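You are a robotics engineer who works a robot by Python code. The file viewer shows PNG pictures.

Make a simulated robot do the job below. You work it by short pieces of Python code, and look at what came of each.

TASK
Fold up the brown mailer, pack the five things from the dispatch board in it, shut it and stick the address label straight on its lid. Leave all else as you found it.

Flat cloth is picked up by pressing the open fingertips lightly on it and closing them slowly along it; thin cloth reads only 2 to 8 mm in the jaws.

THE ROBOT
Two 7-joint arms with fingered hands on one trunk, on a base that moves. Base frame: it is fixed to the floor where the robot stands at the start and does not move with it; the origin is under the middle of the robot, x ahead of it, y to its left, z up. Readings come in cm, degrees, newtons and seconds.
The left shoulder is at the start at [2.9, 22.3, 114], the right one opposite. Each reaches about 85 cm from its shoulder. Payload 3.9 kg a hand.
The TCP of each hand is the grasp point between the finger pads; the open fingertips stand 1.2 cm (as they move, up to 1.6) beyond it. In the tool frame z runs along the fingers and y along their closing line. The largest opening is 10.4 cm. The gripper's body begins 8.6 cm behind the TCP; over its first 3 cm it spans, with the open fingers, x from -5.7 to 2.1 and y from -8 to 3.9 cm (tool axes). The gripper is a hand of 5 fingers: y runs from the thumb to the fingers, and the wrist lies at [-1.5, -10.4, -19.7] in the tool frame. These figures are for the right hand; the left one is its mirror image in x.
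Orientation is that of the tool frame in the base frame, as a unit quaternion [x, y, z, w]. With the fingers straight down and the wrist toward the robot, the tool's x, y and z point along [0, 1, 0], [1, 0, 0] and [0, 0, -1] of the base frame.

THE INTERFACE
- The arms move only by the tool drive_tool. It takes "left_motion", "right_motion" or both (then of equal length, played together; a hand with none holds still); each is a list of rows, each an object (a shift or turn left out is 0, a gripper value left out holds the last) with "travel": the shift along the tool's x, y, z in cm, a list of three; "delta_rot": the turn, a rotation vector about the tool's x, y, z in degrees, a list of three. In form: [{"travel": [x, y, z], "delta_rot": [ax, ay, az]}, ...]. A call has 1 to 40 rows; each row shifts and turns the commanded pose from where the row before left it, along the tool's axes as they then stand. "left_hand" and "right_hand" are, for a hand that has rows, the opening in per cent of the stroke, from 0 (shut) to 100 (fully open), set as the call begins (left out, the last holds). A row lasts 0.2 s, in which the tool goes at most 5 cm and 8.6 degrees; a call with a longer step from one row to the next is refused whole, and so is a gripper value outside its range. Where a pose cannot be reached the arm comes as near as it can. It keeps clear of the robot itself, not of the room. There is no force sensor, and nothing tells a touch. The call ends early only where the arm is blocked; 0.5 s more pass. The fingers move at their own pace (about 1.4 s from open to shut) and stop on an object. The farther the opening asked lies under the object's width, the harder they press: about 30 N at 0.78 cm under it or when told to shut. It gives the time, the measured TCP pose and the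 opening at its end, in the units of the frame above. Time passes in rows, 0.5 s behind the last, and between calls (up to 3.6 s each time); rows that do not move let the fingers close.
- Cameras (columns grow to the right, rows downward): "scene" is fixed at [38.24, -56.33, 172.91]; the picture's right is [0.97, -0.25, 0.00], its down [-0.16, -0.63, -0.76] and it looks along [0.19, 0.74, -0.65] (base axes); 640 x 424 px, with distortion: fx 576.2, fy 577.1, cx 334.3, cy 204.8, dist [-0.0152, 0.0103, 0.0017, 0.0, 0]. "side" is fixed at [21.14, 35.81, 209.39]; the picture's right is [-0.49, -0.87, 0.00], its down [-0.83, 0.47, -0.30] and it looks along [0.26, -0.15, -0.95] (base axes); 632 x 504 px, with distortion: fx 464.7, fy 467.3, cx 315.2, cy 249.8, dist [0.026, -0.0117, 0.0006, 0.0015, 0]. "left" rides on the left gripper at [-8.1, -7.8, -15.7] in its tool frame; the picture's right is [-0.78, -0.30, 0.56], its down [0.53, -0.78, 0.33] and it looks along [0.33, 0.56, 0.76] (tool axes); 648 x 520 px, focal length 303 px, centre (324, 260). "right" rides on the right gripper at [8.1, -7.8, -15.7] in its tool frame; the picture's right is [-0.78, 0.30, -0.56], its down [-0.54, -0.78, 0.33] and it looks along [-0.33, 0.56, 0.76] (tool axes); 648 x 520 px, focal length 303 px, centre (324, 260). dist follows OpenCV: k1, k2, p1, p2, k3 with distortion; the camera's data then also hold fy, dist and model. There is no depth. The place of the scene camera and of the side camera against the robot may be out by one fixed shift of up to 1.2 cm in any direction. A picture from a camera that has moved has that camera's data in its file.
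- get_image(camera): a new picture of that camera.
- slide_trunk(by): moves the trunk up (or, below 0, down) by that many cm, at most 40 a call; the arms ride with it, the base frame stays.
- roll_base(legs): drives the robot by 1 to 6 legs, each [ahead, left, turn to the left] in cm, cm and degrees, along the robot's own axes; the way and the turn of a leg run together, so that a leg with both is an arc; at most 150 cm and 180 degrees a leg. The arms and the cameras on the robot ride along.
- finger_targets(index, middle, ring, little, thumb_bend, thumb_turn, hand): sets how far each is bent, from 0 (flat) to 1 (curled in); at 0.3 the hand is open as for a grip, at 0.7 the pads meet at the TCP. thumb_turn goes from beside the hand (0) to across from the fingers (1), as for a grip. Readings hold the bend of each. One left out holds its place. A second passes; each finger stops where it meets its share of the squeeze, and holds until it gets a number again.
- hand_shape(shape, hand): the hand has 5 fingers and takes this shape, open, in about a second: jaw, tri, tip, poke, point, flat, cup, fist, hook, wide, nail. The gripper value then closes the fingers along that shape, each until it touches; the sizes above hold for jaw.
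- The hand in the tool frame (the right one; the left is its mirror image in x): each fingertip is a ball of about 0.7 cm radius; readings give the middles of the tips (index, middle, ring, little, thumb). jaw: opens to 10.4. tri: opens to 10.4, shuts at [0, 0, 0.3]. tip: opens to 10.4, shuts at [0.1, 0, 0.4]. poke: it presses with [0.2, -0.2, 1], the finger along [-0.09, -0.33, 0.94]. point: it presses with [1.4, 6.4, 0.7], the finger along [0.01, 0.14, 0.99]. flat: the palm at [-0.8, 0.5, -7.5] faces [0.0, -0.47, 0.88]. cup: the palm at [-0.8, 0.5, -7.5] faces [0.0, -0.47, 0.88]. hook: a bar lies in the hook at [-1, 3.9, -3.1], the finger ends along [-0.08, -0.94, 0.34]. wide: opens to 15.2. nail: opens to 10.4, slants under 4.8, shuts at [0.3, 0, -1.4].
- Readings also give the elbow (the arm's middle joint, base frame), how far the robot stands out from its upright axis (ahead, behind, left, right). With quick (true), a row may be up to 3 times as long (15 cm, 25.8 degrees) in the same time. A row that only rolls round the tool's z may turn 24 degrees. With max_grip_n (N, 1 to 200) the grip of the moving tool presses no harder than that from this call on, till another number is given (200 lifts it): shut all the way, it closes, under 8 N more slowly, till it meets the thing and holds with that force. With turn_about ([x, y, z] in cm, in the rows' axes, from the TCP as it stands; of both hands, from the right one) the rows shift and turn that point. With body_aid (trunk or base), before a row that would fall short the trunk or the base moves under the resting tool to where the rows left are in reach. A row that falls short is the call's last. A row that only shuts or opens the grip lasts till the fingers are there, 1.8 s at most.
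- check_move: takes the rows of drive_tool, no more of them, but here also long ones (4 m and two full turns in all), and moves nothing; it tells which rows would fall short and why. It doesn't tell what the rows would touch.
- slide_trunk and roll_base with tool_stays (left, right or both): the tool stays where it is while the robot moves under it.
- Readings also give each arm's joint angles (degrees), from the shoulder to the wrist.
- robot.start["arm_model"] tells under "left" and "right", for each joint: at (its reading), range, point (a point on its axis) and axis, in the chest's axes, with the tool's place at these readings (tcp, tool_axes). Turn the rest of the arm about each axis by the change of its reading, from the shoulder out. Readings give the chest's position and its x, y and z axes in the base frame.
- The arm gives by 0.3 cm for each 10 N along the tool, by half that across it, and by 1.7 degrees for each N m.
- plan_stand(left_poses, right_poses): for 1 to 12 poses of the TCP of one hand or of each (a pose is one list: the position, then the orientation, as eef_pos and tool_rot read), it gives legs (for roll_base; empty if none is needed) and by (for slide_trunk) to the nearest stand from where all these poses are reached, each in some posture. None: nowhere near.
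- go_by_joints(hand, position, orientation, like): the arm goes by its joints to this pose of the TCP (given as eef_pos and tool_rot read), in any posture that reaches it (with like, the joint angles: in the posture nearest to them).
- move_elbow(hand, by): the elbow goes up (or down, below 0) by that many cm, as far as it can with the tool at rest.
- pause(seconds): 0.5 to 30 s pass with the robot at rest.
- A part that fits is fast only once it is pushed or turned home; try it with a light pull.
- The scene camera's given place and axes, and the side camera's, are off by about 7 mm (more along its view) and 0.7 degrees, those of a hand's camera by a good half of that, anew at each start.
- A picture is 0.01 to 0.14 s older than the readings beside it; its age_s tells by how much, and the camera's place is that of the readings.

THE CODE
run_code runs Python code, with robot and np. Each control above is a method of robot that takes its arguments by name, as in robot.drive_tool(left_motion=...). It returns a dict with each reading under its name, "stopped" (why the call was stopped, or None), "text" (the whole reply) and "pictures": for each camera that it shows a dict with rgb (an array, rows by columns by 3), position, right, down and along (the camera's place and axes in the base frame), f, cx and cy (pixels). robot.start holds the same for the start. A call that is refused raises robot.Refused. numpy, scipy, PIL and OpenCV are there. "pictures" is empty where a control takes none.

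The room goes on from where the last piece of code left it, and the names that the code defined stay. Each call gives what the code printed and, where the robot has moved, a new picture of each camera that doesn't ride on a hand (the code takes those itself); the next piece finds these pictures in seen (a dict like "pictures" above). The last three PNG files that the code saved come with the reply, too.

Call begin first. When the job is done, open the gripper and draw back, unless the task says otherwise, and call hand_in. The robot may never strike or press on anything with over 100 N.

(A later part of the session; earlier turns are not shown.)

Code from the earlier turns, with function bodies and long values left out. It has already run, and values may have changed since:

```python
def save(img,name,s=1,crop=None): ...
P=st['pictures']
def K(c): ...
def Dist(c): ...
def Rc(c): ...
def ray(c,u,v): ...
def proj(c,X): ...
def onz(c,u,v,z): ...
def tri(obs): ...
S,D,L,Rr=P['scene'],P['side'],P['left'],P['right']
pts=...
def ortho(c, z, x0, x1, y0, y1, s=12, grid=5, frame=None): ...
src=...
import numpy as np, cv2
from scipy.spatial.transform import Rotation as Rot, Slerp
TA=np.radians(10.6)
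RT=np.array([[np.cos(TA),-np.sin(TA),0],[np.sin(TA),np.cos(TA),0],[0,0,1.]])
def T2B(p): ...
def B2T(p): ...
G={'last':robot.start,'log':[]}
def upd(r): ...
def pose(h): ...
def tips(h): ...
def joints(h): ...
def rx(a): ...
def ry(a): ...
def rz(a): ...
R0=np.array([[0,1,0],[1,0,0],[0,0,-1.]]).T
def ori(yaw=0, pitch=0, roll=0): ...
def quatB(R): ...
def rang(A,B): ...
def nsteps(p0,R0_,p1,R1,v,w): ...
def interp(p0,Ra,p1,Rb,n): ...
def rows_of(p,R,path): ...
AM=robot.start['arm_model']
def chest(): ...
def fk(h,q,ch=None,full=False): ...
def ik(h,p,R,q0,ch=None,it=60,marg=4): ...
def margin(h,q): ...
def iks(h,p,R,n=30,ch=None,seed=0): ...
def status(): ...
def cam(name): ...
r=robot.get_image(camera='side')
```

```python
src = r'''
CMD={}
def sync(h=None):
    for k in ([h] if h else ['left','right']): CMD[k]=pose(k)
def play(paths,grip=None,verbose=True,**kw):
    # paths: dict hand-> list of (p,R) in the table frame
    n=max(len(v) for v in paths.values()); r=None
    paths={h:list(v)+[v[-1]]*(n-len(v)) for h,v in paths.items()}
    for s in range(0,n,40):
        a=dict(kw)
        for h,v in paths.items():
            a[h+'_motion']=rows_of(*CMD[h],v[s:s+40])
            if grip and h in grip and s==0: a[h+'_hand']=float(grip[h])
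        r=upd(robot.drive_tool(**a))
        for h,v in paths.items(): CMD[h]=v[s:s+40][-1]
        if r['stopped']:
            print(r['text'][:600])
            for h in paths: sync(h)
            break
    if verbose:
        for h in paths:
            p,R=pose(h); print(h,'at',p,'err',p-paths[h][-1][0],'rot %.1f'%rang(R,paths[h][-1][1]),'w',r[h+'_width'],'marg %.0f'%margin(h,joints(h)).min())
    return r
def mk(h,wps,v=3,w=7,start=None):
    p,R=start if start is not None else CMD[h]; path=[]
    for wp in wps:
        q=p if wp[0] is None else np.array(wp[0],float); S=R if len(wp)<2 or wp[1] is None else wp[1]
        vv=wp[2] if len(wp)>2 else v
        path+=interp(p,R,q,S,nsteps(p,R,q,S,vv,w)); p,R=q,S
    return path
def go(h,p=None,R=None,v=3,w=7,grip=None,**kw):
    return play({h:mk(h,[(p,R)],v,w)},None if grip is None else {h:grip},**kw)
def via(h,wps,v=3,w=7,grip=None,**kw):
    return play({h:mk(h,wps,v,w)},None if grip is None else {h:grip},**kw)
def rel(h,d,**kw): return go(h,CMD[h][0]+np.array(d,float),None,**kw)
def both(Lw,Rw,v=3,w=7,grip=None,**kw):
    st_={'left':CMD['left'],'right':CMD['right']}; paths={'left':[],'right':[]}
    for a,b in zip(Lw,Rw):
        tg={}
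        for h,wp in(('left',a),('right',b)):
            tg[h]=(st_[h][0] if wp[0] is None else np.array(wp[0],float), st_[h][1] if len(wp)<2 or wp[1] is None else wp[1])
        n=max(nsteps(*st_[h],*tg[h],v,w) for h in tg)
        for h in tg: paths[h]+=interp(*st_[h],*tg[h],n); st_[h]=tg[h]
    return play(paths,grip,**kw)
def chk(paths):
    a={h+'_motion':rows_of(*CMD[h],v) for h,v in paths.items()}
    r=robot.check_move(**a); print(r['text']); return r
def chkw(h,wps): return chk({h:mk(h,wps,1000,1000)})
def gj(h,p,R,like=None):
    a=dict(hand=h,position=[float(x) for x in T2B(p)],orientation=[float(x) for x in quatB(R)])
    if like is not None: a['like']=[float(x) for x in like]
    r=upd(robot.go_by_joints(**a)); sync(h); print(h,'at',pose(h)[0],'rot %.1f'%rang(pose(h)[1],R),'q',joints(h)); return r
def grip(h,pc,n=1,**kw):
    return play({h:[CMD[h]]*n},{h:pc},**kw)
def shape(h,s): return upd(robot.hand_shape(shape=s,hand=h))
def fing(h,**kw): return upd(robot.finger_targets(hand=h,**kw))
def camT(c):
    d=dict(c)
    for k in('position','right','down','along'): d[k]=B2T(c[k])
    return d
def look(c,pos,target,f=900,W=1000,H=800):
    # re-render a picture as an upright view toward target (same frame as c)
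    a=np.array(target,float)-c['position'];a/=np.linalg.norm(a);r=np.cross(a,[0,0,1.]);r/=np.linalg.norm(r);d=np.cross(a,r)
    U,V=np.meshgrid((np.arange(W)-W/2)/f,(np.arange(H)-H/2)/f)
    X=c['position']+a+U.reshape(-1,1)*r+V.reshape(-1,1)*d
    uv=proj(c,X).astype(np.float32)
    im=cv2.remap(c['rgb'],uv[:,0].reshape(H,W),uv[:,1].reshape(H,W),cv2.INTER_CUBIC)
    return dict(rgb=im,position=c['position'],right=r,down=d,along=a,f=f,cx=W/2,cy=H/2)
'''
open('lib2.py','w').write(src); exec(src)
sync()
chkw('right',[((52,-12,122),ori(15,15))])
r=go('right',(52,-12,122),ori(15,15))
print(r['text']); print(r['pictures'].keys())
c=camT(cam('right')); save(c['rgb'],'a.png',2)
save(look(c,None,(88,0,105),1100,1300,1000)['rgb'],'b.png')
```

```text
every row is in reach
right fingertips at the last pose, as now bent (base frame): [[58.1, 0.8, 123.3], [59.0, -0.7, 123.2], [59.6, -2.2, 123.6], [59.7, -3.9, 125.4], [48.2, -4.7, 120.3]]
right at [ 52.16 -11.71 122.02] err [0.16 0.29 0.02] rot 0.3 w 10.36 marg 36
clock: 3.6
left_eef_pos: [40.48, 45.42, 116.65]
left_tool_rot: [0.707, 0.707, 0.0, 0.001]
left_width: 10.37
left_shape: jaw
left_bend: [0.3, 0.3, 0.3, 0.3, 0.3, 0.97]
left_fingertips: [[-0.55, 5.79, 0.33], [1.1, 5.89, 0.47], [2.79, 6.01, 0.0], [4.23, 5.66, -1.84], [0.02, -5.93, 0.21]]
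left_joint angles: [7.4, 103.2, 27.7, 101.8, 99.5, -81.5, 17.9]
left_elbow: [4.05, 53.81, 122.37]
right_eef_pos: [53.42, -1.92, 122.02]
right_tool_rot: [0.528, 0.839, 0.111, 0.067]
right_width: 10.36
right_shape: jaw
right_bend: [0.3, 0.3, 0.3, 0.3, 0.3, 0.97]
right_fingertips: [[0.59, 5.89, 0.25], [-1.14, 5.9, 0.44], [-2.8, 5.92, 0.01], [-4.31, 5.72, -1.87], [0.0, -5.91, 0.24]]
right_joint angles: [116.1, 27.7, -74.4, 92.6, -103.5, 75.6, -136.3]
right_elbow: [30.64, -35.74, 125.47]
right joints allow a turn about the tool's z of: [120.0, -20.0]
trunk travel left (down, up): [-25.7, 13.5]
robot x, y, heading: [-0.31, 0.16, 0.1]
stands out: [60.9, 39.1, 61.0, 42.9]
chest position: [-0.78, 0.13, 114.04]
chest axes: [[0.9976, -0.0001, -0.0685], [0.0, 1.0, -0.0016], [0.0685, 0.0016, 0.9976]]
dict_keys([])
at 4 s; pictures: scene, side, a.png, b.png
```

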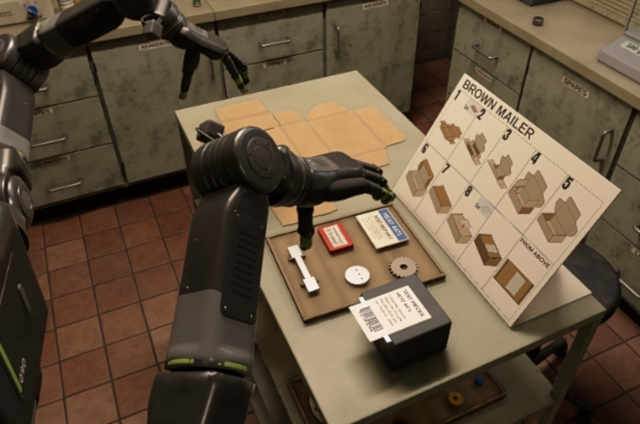

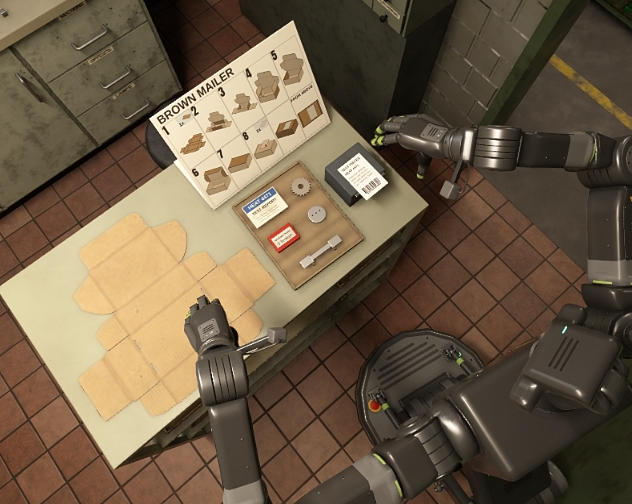

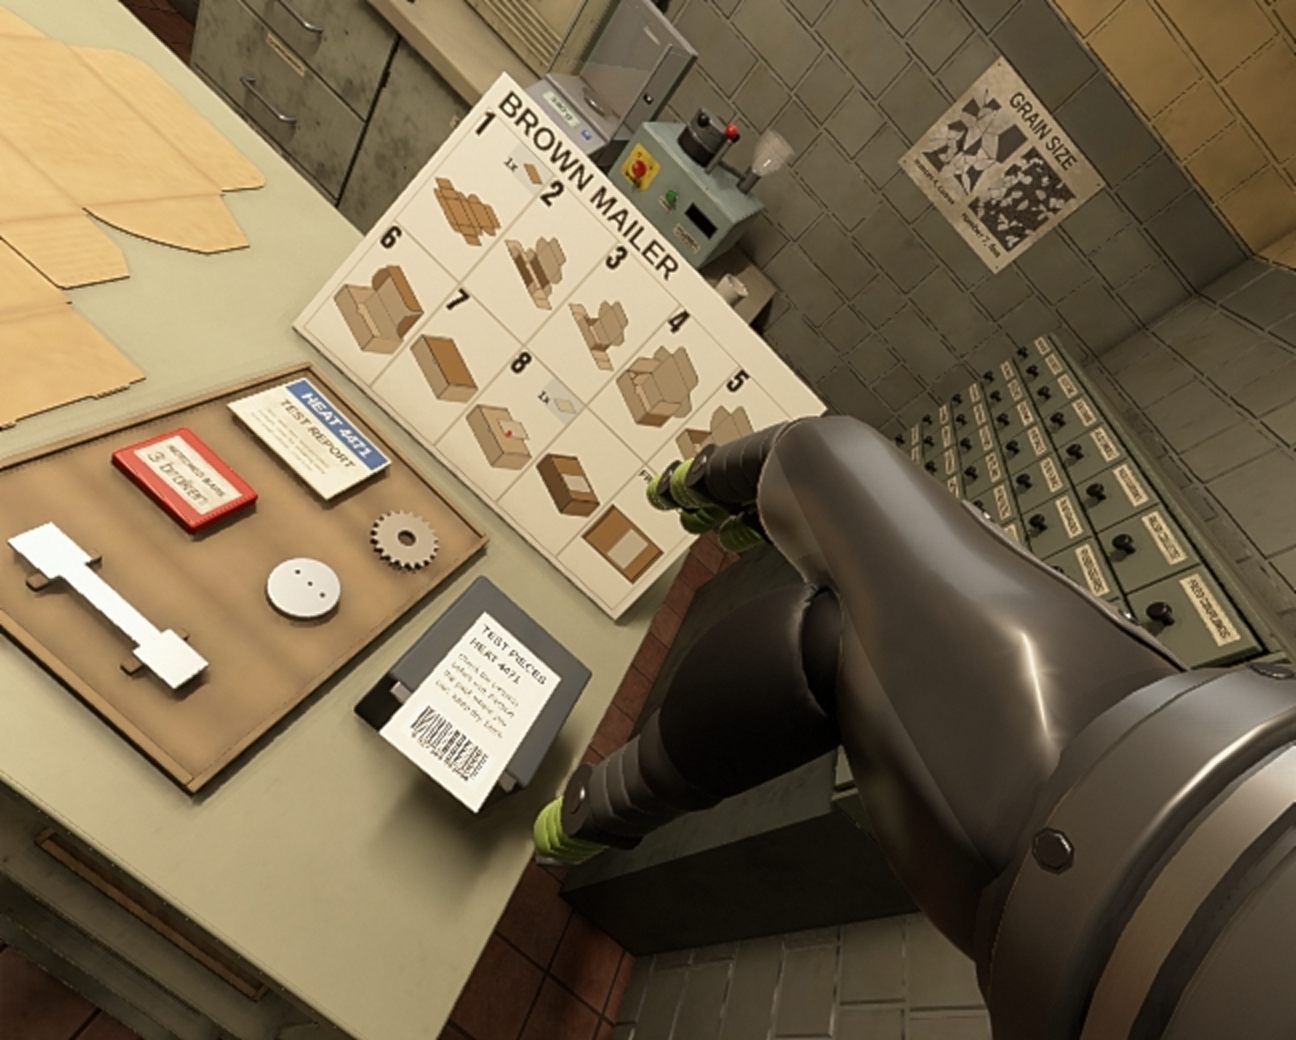

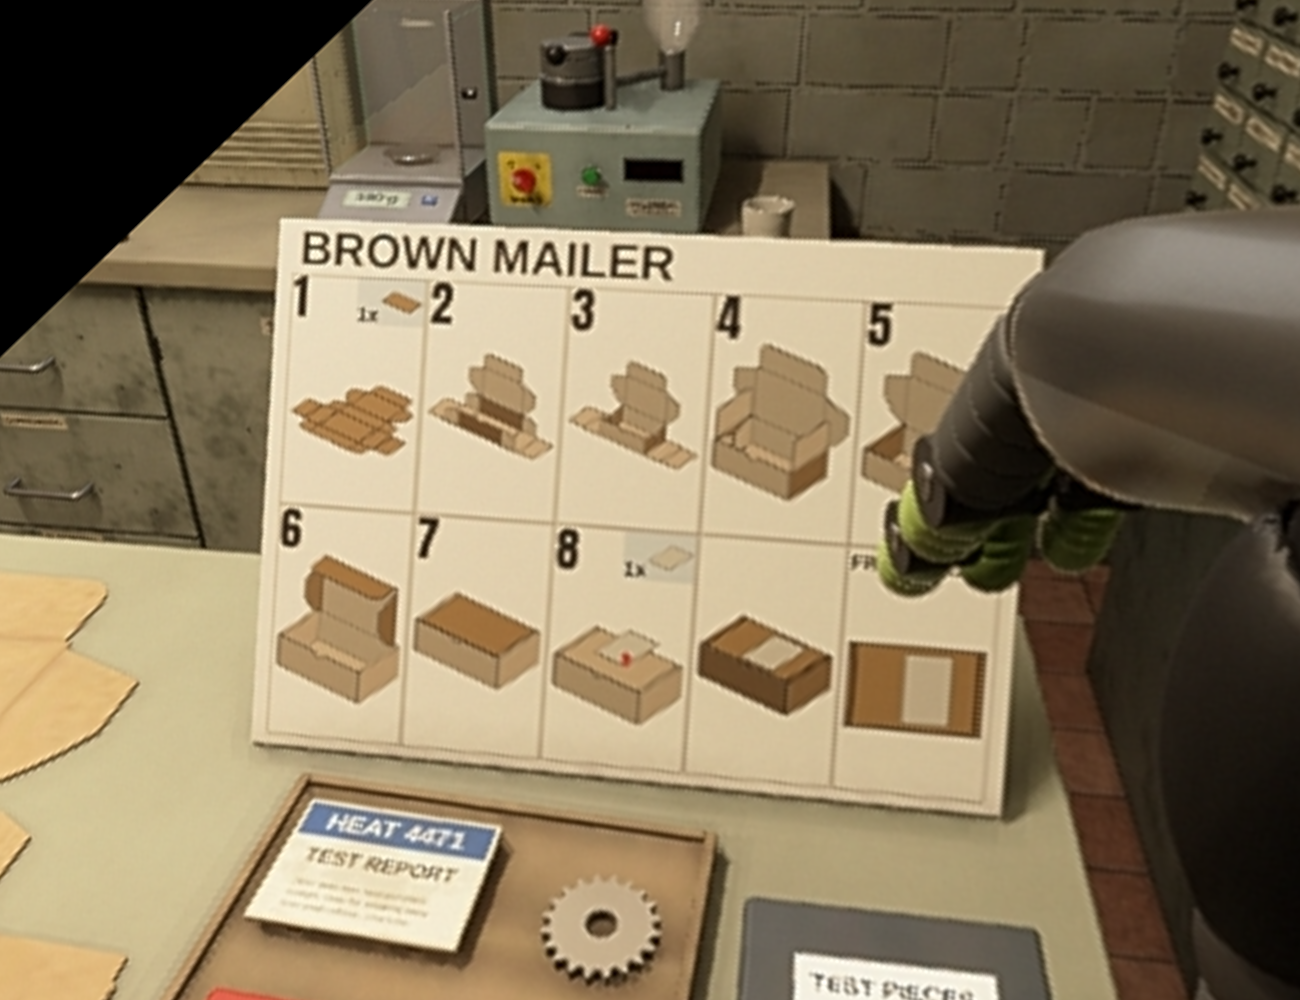

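```python
VIEWS=[]
def snap(h):
    c=camT(cam(h)); c['tool']=pose(h); c['hand']=h; VIEWS.append(c); return c
c['tool']=pose('right');c['hand']='right';VIEWS.append(c)
ps=[((68,-10,120),ori(5,15)),((66,-8,112),ori(15,5)),((62,2,110),ori(30,-10)),((64,10,114),ori(10,-15,10)),((56,-2,108),ori(35,15,0)),((58,-18,110),ori(25,5,10))]
chkw('right',ps)
for p,R in ps:
    go('right',p,R); snap('right')
save(look(VIEWS[1],None,(90,0,105),900,1400,1000)['rgb'],'a.png')
im=np.vstack([np.hstack([v['rgb'] for v in VIEWS[1:4]]),np.hstack([v['rgb'] for v in VIEWS[4:7]])]);save(im,'b.png')
```

```text
right hand would fall short: row 3, 4, 5 (row 3: joint 7 at its end (1 is at the shoulder); short by 3.5 cm and 7.0 degrees; another posture of the arm reaches the last pose; with body_aid the robot looks for a place from which the rows are in reach)
right fingertips at the last pose, as now bent (base frame): [[64.6, -3.0, 110.4], [65.7, -4.3, 110.0], [66.7, -5.7, 110.1], [67.5, -7.4, 111.7], [55.5, -10.3, 109.3]]
right at [ 67.9   -9.83 120.  ] err [-0.1   0.17  0.  ] rot 0.1 w 10.36 marg 24
right at [ 65.91  -7.92 112.01] err [-0.09  0.08  0.01] rot 0.2 w 10.36 marg 14
right at [ 63.1   -1.34 110.73] err [ 1.1  -3.34  0.73] rot 7.4 w 10.36 marg 1
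right at [ 63.51   0.62 111.72] err [-0.49 -9.38 -2.28] rot 16.0 w 10.36 marg 0
right at [ 60.   -10.1  106.81] err [ 4.   -8.1  -1.19] rot 8.6 w 10.36 marg -0
right at [ 60.13 -10.55 106.97] err [ 2.13  7.45 -3.03] rot 24.1 w 10.36 marg -0
at 13 s; pictures: scene, side, a.png, b.png
```

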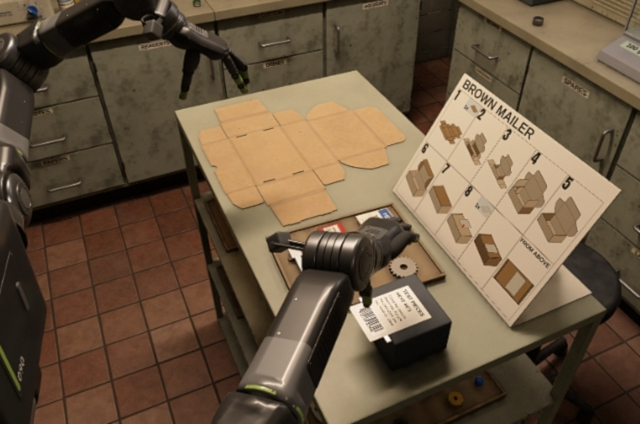

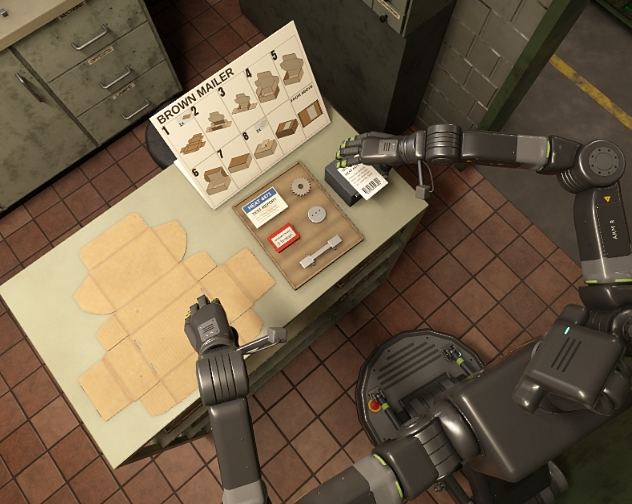

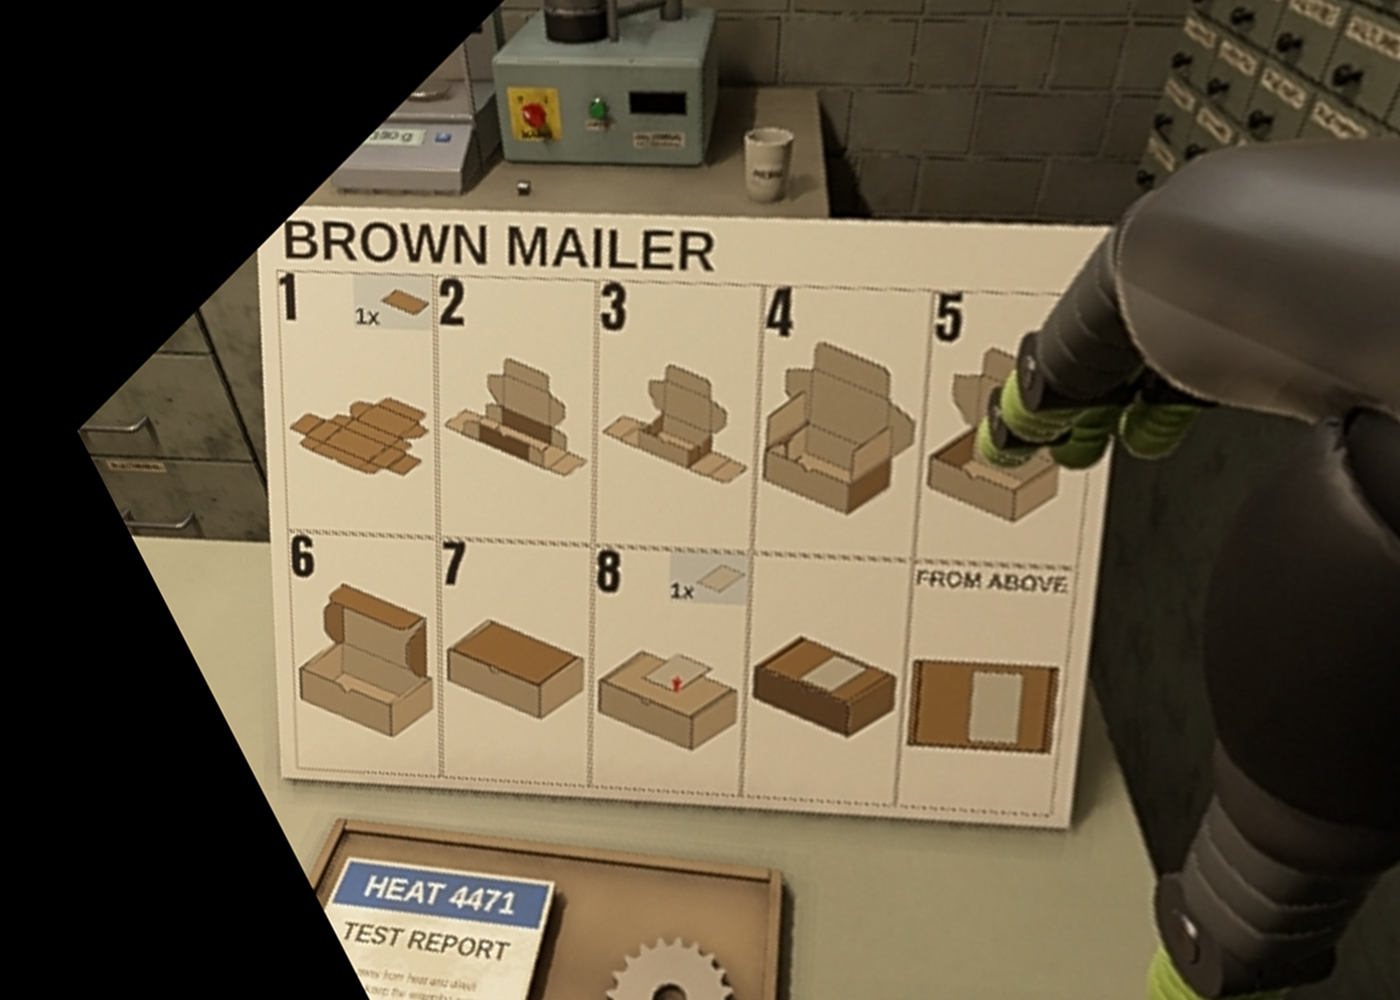

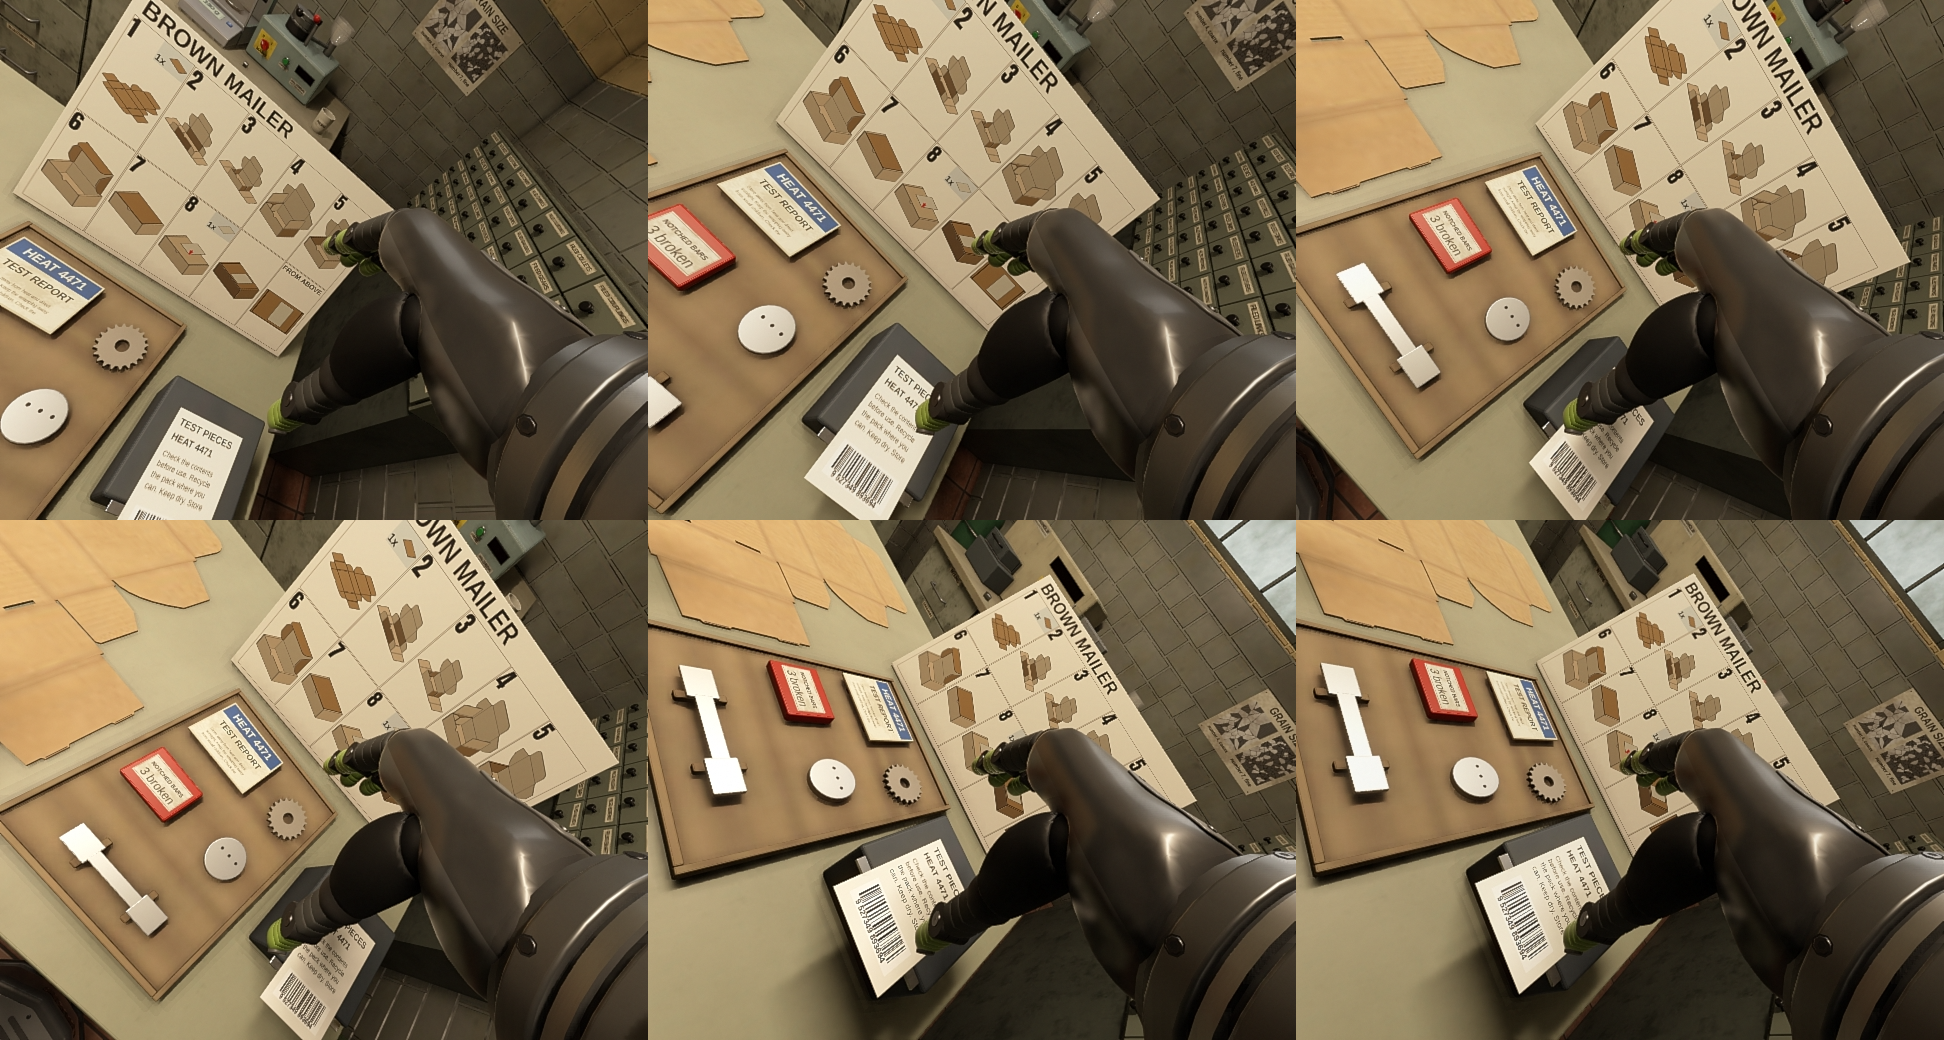

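```python
print(G['last']['text'][:500]); print(G['last'].keys())
sync()
r=chkw('right',[(CMD['right'][0]+[0,0,10],None)]); print(r.keys())
src=r'''
class Short(Exception): pass
def play(paths,grip=None,verbose=True,check=True,tol=None,**kw):
    n=max(len(v) for v in paths.values()); r=None
    paths={h:list(v)+[v[-1]]*(n-len(v)) for h,v in paths.items()}
    for s in range(0,n,40):
        a={h+'_motion':rows_of(*CMD[h],v[s:s+40]) for h,v in paths.items()}
        if check:
            t=robot.check_move(**a)['text']
            if 'every row is in reach' not in t or 'fall short' in t: raise Short(t)
        a.update(kw)
        for h in paths:
            if grip and h in grip and s==0: a[h+'_hand']=float(grip[h])
        r=upd(robot.drive_tool(**a))
        for h,v in paths.items(): CMD[h]=v[s:s+40][-1]
        head=r['text'].split('clock:')[0].strip()
        if r['stopped'] or head:
            for h in paths: sync(h)
            raise Short('stopped=%s head=%s'%(r['stopped'],head))
    if verbose:
        for h in paths:
            p,R=pose(h); print(h,'at',p,'err',p-paths[h][-1][0],'rot %.1f'%rang(R,paths[h][-1][1]),'w',r[h+'_width'],'marg %.0f'%margin(h,joints(h)).min())
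    return r
'''
open('lib3.py','w').write(src); exec(src)
status()
for q in iks('right',np.array([50,-15,120.]),ori(0,0),40): print(q,margin('right',q).min(), fk('right',q,None,True)[2][3])
```

```text
clock: 12.6
left_eef_pos: [40.52, 45.39, 116.57]
left_tool_rot: [0.707, 0.707, 0.0, 0.001]
left_width: 10.37
left_shape: jaw
left_bend: [0.3, 0.3, 0.3, 0.3, 0.3, 0.97]
left_fingertips: [[-0.55, 5.79, 0.33], [1.1, 5.89, 0.47], [2.79, 6.01, 0.0], [4.23, 5.66, -1.84], [0.02, -5.93, 0.21]]
left_joint angles: [6.9, 102.7, 27.8, 102.2, 98.9, -81.3, 18.1]
left_elbow: [4.14, 54.14, 122.38]
right_eef_pos: [61.04, 0.69, 106.97]
right_tool_rot: [0.326, 0.934, 0.11, 0.101]
right_width: 10.36
right_shape: ja
dict_keys(['stopped', 'text', 'clock', 'left_eef_pos', 'left_tool_rot', 'left_width', 'left_shape', 'left_bend', 'left_fingertips', 'left_joint angles', 'left_elbow', 'right_eef_pos', 'right_tool_rot', 'right_width', 'right_shape', 'right_bend', 'right_fingertips', 'right_joint angles', 'right_elbow', 'right hand out of reach, approached as far as the arm can', "right joints allow a turn about the tool's z of", 'trunk travel left (down, up)', 'robot x, y, heading', 'stands out', 'chest position', 'chest axes', 'pictures'])
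right hand would fall short: row 1 (row 1: joint 7 at its end (1 is at the shoulder); short by 9.6 cm and 0.0 degrees; another posture of the arm reaches the last pose; with body_aid the robot looks for a place from which the rows are in reach)
right fingertips at the last pose, as now bent (base frame): [[64.1, 5.7, 118.1], [65.4, 4.7, 118.2], [66.7, 3.6, 118.8], [67.2, 2.2, 120.7], [57.6, -3.7, 115.1]]
dict_keys(['stopped', 'text', 'right hand would fall short', 'right fingertips at the last pose, as now bent (base frame)', 'pictures'])
left p [ 48.18  37.16 116.57] z [ 0. -0. -1.] y [ 0.98 -0.18  0.  ] w 10.37 q [  6.9 102.7  27.8 102.2  98.9 -81.3  18.1] elb [ 14.03  52.45 122.38]
right p [ 60.13 -10.55 106.97] z [ 0.28  0.09 -0.96] y [0.72 0.64 0.27] w 10.36 q [ 107.4   26.3  -94.6   82.4  -90.7   41.1 -172.5] elb [ 25.26 -40.24 121.05]
chest [ -0.94   0.37 114.47] robot [-0.28  0.21] 0.1 trunk [-25.7, 13.5] t 12.6
[ 123.72   25.72  -85.37   87.48  -92.9    85.88 -127.09] 29.11954909428279 [ 22.4  -39.34 129.63]
[ 119.66   25.23  -79.45   87.47  -96.78   89.87 -127.42] 25.13402217277563 [ 23.44 -39.3  127.96]
[ 154.95   15.33 -132.82   87.47  -55.49   53.66 -136.67] 14.183025726244779 [ 13.88 -32.47 141.68]
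[ 108.46   21.71  -62.72   87.49   71.52 -101.26   50.03] 13.735826183460688 [ 26.3  -38.09 123.1 ]
[ 108.01   21.47  -62.02   87.47 -109.01  101.78 -130.16] 13.220813305745835 [ 26.42 -38.   122.89]
[ 106.34   20.6   -59.41   87.47 -111.03  103.59 -130.84] 11.408149819532511 [ 26.85 -37.63 122.12]
[ 104.56   19.55  -56.59   87.45   66.69 -105.54   48.32] 9.46004931267619 [ 27.3  -37.19 121.29]
[ 102.02   17.85  -52.46   87.48 -116.81  108.43 -133.06] 6.569019925100093 [ 27.95 -36.44 120.08]
[ 100.27   16.5   -49.53   87.49 -119.46  110.48 -134.22] 4.518059430901658 [ 28.4  -35.82 119.22]
[ 160.18    9.73 -142.49   87.48  136.87  -47.4    36.44] 4.506628684284323 [ 12.3  -29.21 143.45]
at 13 s; pictures: scene, side
```

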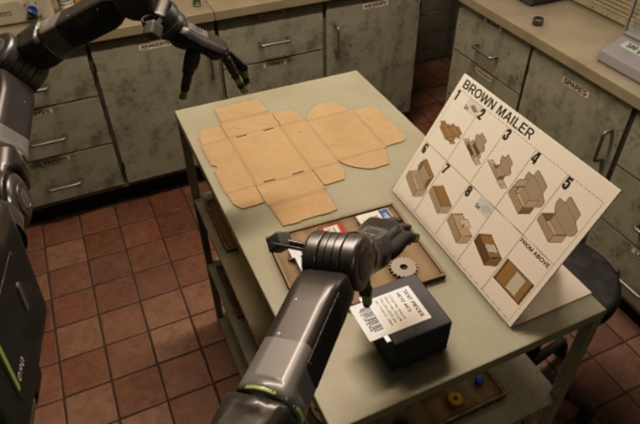

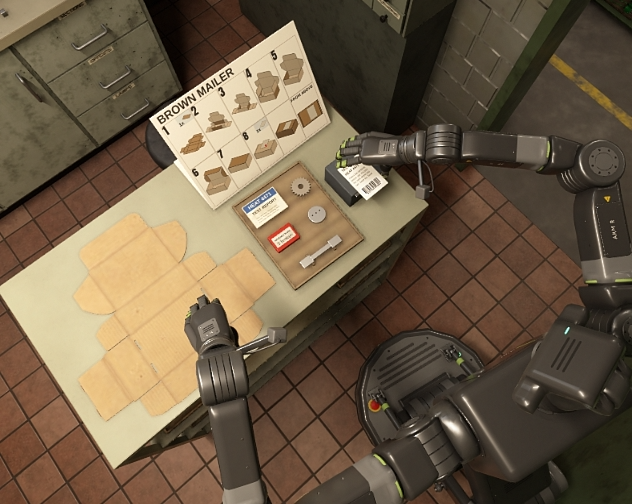

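```python
src3=open('lib3.py').read().replace("head=r['text'].split('clock:')[0].strip()","head=r['text'].split('clock:')[0].strip()+' '.join(k for k in r if 'reach' in k or 'short' in k or 'block' in k)")
open('lib3.py','w').write(src3); exec(src3)
via('right',[((59,-12,116),ori(20,15)),((42,-25,125),ori(0,15))])
q=joints('right'); print(q)
like=q.copy(); like[4]+=180; like[5]*=-1; like[6]+=180
gj('right',np.array((42,-25,125.)),ori(0,15),like)
status()
```

```text
right at [ 42.26 -25.19 125.03] err [ 0.26 -0.19  0.03] rot 0.5 w 10.36 marg 29
[ 140.8   50.5  -94.   109.8  -90.9   76.5 -128. ]
right at [ 42.01 -25.01 124.94] rot 0.3 q [137.4  50.7 -89.4 110.1  87.7 -79.1  52.6]
left p [ 48.1   37.17 116.48] z [ 0. -0. -1.] y [ 0.98 -0.18  0.  ] w 10.37 q [  7.1 102.8  27.9 101.9  99.2 -81.6  17.9] elb [ 13.91  52.44 122.27]
right p [ 42.01 -25.01 124.94] z [ 0.26  0.   -0.97] y [0.97 0.   0.26] w 10.36 q [137.4  50.7 -89.4 110.1  87.7 -79.1  52.6] elb [ 10.39 -48.86 129.36]
chest [ -0.96   0.14 114.2 ] robot [-0.28  0.21] 0.1 trunk [-25.7, 13.5] t 21.7
at 22 s; pictures: scene, side
```

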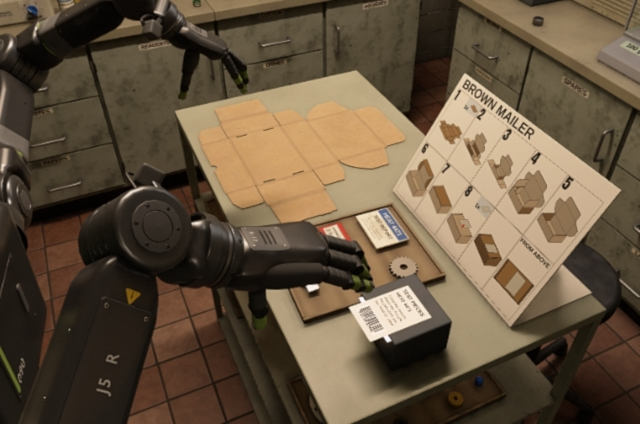

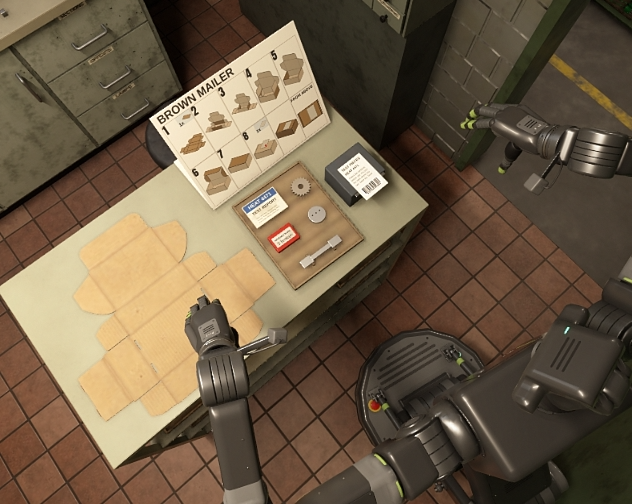

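```python
HT=[]
def rec(tag):
    r=G['last']; HT.append((tag,r['right_bend'],r['right_fingertips'])); print(tag,r['right_bend'],r['right_width'],r['right_fingertips'])
fing('right',thumb_bend=0,thumb_turn=0);rec('t')
for b in [0,.15,.3,.45,.6,.7,.85,1]:
    fing('right',index=b,middle=b,ring=b,little=b);rec(b)
fing('right',index=0,middle=0,ring=0,little=0)
for tt in [0,.5,1]:
    for tb in [0,.3,.5,.7,1]:
        fing('right',thumb_bend=tb,thumb_turn=tt); r=G['last']; HT.append(('th',r['right_bend'],r['right_fingertips'])); print(tt,tb,r['right_bend'][4:],r['right_fingertips'][4])
fing('right',thumb_bend=.3,thumb_turn=1)
for s in ['tri','tip','poke','point','flat','hook','wide','nail']:
    shape('right',s);rec(s)
for g in [50,40,30,20,10,0]:
    grip('right',g,4,verbose=False);rec('nail%d'%g)
```

```text
t [0.3, 0.3, 0.3, 0.3, 0.09, 0.59] 12.87 [[0.59, 5.89, 0.25], [-1.14, 5.9, 0.44], [-2.8, 5.92, 0.01], [-4.31, 5.72, -1.87], [5.68, -7.37, -1.86]]
0 [0.06, 0.03, 0.0, 0.12, 0.07, 0.19] 16.4 [[1.06, 9.11, -1.75], [-0.96, 10.31, -1.63], [-3.18, 9.73, -2.21], [-4.97, 6.84, -2.8], [10.09, -5.62, -6.83]]
0.15 [0.16, 0.15, 0.14, 0.13, 0.04, 0.0] 16.3 [[0.92, 7.89, -0.75], [-1.07, 8.46, -0.26], [-2.98, 8.17, -0.85], [-4.79, 6.85, -2.7], [10.7, -4.49, -8.85]]
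0.3 [0.3, 0.3, 0.3, 0.29, 0.03, 0.0] 15.69 [[0.57, 5.88, 0.37], [-1.06, 5.94, 0.39], [-2.83, 5.97, -0.01], [-4.34, 5.6, -1.93], [10.7, -4.49, -8.85]]
0.45 [0.32, 0.45, 0.45, 0.44, 0.03, 0.0] 15.48 [[0.78, 5.5, 0.38], [-1.07, 4.0, 0.43], [-2.76, 4.01, 0.03], [-4.31, 4.15, -1.31], [10.7, -4.49, -8.85]]
0.6 [0.55, 0.6, 0.6, 0.47, 0.03, 0.0] 14.04 [[0.56, 2.48, 0.65], [-1.12, 1.98, 0.44], [-2.73, 2.18, 0.01], [-4.61, 3.57, -1.1], [10.7, -4.49, -8.85]]
0.7 [0.69, 0.7, 0.7, 0.57, 0.03, 0.0] 13.22 [[0.59, 0.73, 0.41], [-1.09, 0.69, 0.38], [-2.78, 0.78, 0.0], [-4.14, 2.14, -0.97], [10.7, -4.49, -8.85]]
0.85 [0.79, 0.82, 0.82, 0.67, 0.03, 0.0] 11.86 [[0.51, -1.14, -0.98], [-0.98, -1.36, -1.96], [-2.57, -1.44, -2.43], [-4.09, 0.99, -0.93], [10.7, -4.49, -8.85]]
1 [0.88, 0.95, 0.94, 0.77, 0.03, 0.0] 10.57 [[0.43, -1.83, -3.33], [-0.93, -1.5, -4.97], [-2.34, -2.0, -5.33], [-4.01, -0.9, -1.79], [10.7, -4.49, -8.85]]
0 0 [0.03, 0.0] [10.7, -4.49, -8.85]
0 0.3 [0.29, 0.01] [10.85, -2.8, -7.97]
0 0.5 [0.4, 0.11] [10.15, -0.89, -7.19]
0 0.7 [0.34, 0.14] [9.33, 1.58, -6.39]
0 1 [1.0, 0.24] [4.72, 4.19, -5.24]
0.5 0 [0.03, 0.39] [7.91, -7.01, -3.67]
0.5 0.3 [0.31, 0.5] [7.27, -5.44, -2.09]
0.5 0.5 [0.32, 0.55] [6.97, -4.73, -1.83]
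0.5 0.7 [0.32, 0.47] [6.49, -2.03, -1.09]
0.5 1 [1.0, 0.25] [3.5, 3.54, -3.56]
1 0 [0.05, 0.45] [7.35, -7.07, -3.04]
1 0.3 [0.3, 0.96] [0.24, -6.04, 0.19]
1 0.5 [0.32, 1.0] [-0.17, -4.71, 0.38]
1 0.7 [0.32, 1.0] [-0.26, -1.41, 0.44]
1 1 [0.79, 0.83] [0.59, 1.75, -0.57]
tri [0.31, 0.28, 0.91, 0.92, 0.29, 0.98] 9.72 [[0.85, 5.99, 0.37], [-0.93, 6.18, 0.43], [-2.45, -0.73, -4.94], [-3.73, -0.81, -5.63], [0.03, -5.94, 0.26]]
tip [0.31, 0.91, 0.95, 0.96, 0.3, 0.97] 10.29 [[0.12, 5.84, 0.33], [-0.89, -0.42, -4.29], [-2.53, -0.81, -5.5], [-3.56, -0.77, -6.24], [0.03, -5.94, 0.26]]
poke [0.66, 0.9, 0.93, 0.93, 1.0, 0.95] 0.01 [[0.19, 0.75, 0.53], [-0.94, -0.37, -4.34], [-2.47, -0.67, -5.16], [-3.94, -0.85, -5.67], [0.96, 0.17, -3.78]]
point [0.26, 0.97, 0.96, 0.96, 1.0, 0.61] 0.01 [[1.42, 6.66, -0.07], [-1.0, -0.85, -5.32], [-2.5, -0.95, -5.65], [-3.82, -1.16, -6.24], [1.75, 3.24, -2.73]]
flat [0.04, 0.03, 0.05, 0.12, 0.34, 0.19] 9.6 [[1.21, 9.17, -2.02], [-1.08, 10.24, -1.59], [-3.35, 9.22, -1.76], [-5.44, 6.83, -2.88], [4.19, 5.58, -4.78]]
hook [0.59, 0.5, 0.54, 0.64, 0.33, 0.14] 3.99 [[0.84, 3.42, -1.67], [-1.02, 3.8, -0.87], [-2.77, 3.36, -1.33], [-4.75, 2.37, -2.89], [4.74, 5.11, -4.15]]
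wide [0.15, 0.18, 0.17, 0.03, 0.0, 0.79] 12.8 [[0.58, 8.19, -1.4], [-0.99, 8.01, -1.23], [-2.69, 7.85, -1.39], [-4.69, 7.4, -3.43], [0.5, -7.95, -1.16]]
nail [0.3, 0.9, 0.91, 0.92, 0.35, 0.98] 9.88 [[-0.02, 5.94, 0.17], [-0.94, -0.18, -4.24], [-2.63, -0.62, -5.02], [-3.68, -0.78, -5.5], [0.11, -6.0, 0.27]]
nail50 [0.57, 0.93, 0.96, 0.96, 0.38, 1.0] 5.19 [[0.03, 3.28, -1.05], [-0.89, -0.37, -4.68], [-2.34, -0.72, -5.62], [-3.67, -0.8, -6.18], [-0.06, -3.32, -1.25]]
nail40 [0.64, 0.93, 0.95, 0.96, 0.42, 1.0] 4.19 [[0.1, 2.74, -1.31], [-0.89, -0.37, -4.68], [-2.54, -0.64, -5.46], [-3.67, -0.8, -6.18], [0.06, -2.85, -1.49]]
nail30 [0.7, 0.93, 0.95, 0.96, 0.5, 1.0] 3.22 [[0.25, 2.25, -1.42], [-0.89, -0.37, -4.68], [-2.54, -0.64, -5.46], [-3.63, -0.78, -6.2], [0.21, -2.43, -1.49]]
nail20 [0.72, 0.93, 0.95, 0.96, 0.5, 1.0] 1.99 [[0.31, 1.64, -1.28], [-0.89, -0.37, -4.68], [-2.54, -0.64, -5.46], [-3.63, -0.78, -6.2], [0.16, -1.8, -1.49]]
nail10 [0.74, 0.93, 0.95, 0.96, 0.5, 1.0] 1.04 [[0.28, 1.34, -1.48], [-0.89, -0.37, -4.68], [-2.54, -0.64, -5.46], [-3.7, -0.8, -6.22], [0.23, -1.25, -1.42]]
nail0 [0.77, 0.97, 0.99, 1.0, 0.99, 1.0] 0.0 [[0.45, 0.36, -1.33], [-0.81, -0.44, -5.41], [-2.52, -0.76, -6.17], [-3.64, -0.76, -6.77], [0.15, -0.46, -1.66]]
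at 71 s; pictures: scene, side
```

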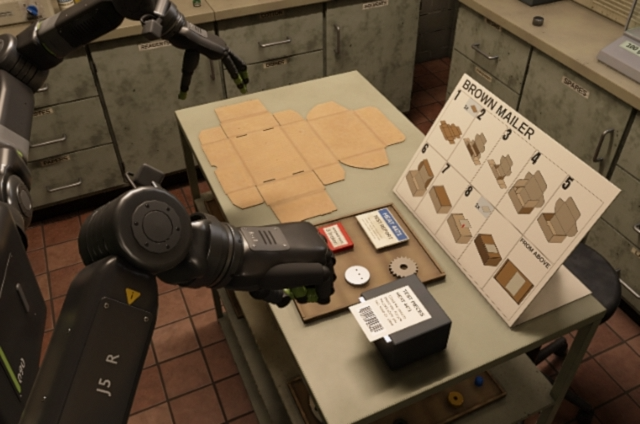

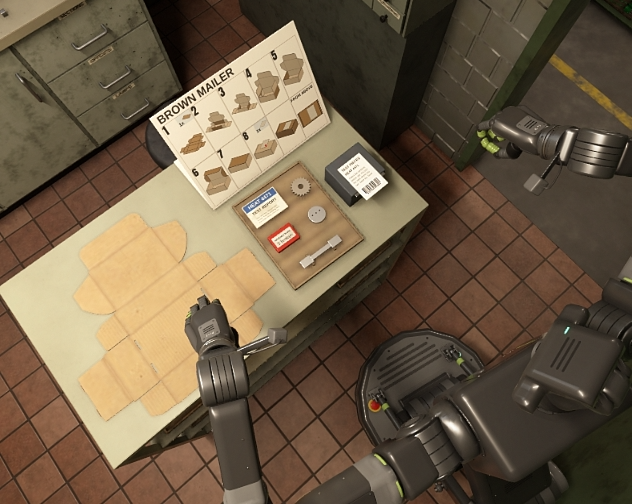

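```python
shape('right','jaw'); sync()
for p,R in [((60,-5,116),ori(30,-10)),((62,8,116),ori(45,-20,0)),((58,-2,114),ori(60,0,-15)),((55,-22,116),ori(20,0,25)),((42,-25,122),ori(0,0))]:
    try: go('right',p,R); pause=robot.pause(seconds=0.5); upd(pause); snap('right')
    except Short as e: print(e)
for p,R in [((56,30,114),ori(-20,0)),((64,26,112),ori(-40,10)),((60,18,112),ori(-20,-15,0)),((62,40,112),ori(-55,5,10)),((66,45,110),ori(0,-20,0)),((58,60,112),ori(0,-10,10)),((48,45,118),ori(0,0))]:
    try: go('left',p,R); upd(robot.pause(seconds=0.5)); snap('left')
    except Short as e: print(e)
print(len(VIEWS))
V=VIEWS[7:]
while len(V)%4: V=V+[V[-1]]
save(np.vstack([np.hstack([v['rgb'] for v in V[i:i+4]]) for i in range(0,len(V),4)]),'a.png',0.75)
```

```text
right at [ 60.09  -5.34 116.03] err [ 0.09 -0.34  0.03] rot 0.4 w 10.27 marg 16
right hand would fall short: row 1, 2, 3, 4, 5 (row 1: the arm is stretched; short by 0.8 cm and 1.0 degrees; no clear posture reaches the last pose from here; it does with the base 20.0 cm ahead and 0.0 to the left; with body_aid the robot looks for a place from which the rows are in reach)
right fingertips at the last pose, as now bent (base frame): [[62.0, 23.9, 113.7], [63.5, 23.0, 113.6], [65.0, 22.2, 114.0], [66.5, 21.7, 115.8], [56.3, 14.5, 117.9]]
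right at [ 58.03  -2.17 113.96] err [ 0.03 -0.17 -0.04] rot 0.6 w 10.27 marg 30
right at [ 55.12 -22.02 116.2 ] err [ 0.12 -0.02  0.2 ] rot 0.4 w 10.27 marg 43
right at [ 41.96 -25.17 122.07] err [-0.04 -0.17  0.07] rot 0.8 w 10.27 marg 27
left at [ 55.94  29.87 114.35] err [-0.06 -0.13  0.35] rot 0.3 w 10.37 marg 28
left at [ 63.96  25.96 112.  ] err [-0.04 -0.04  0.  ] rot 0.3 w 10.37 marg 24
left at [ 60.04  17.92 112.28] err [ 0.04 -0.08  0.28] rot 0.4 w 10.37 marg 3
left at [ 61.97  39.94 112.03] err [-0.03 -0.06  0.03] rot 0.1 w 10.37 marg 24
left hand would fall short: row 9 (row 9: the arm is stretched; short by 0.4 cm and 3.0 degrees; the last pose is in reach with the trunk moved by 10.0 cm; with body_aid the robot looks for a place from which the rows are in reach)
left fingertips at the last pose, as now bent (base frame): [[61.9, 56.7, 108.0], [61.6, 58.3, 107.9], [61.5, 60.0, 108.2], [61.6, 61.6, 110.1], [51.0, 55.2, 112.1]]
left at [ 57.97  59.92 112.34] err [-0.03 -0.08  0.34] rot 0.2 w 10.37 marg 29
left at [ 47.85  44.81 118.34] err [-0.15 -0.19  0.34] rot 0.2 w 10.37 marg 22
17
at 101 s; pictures: scene, side, a.png
```

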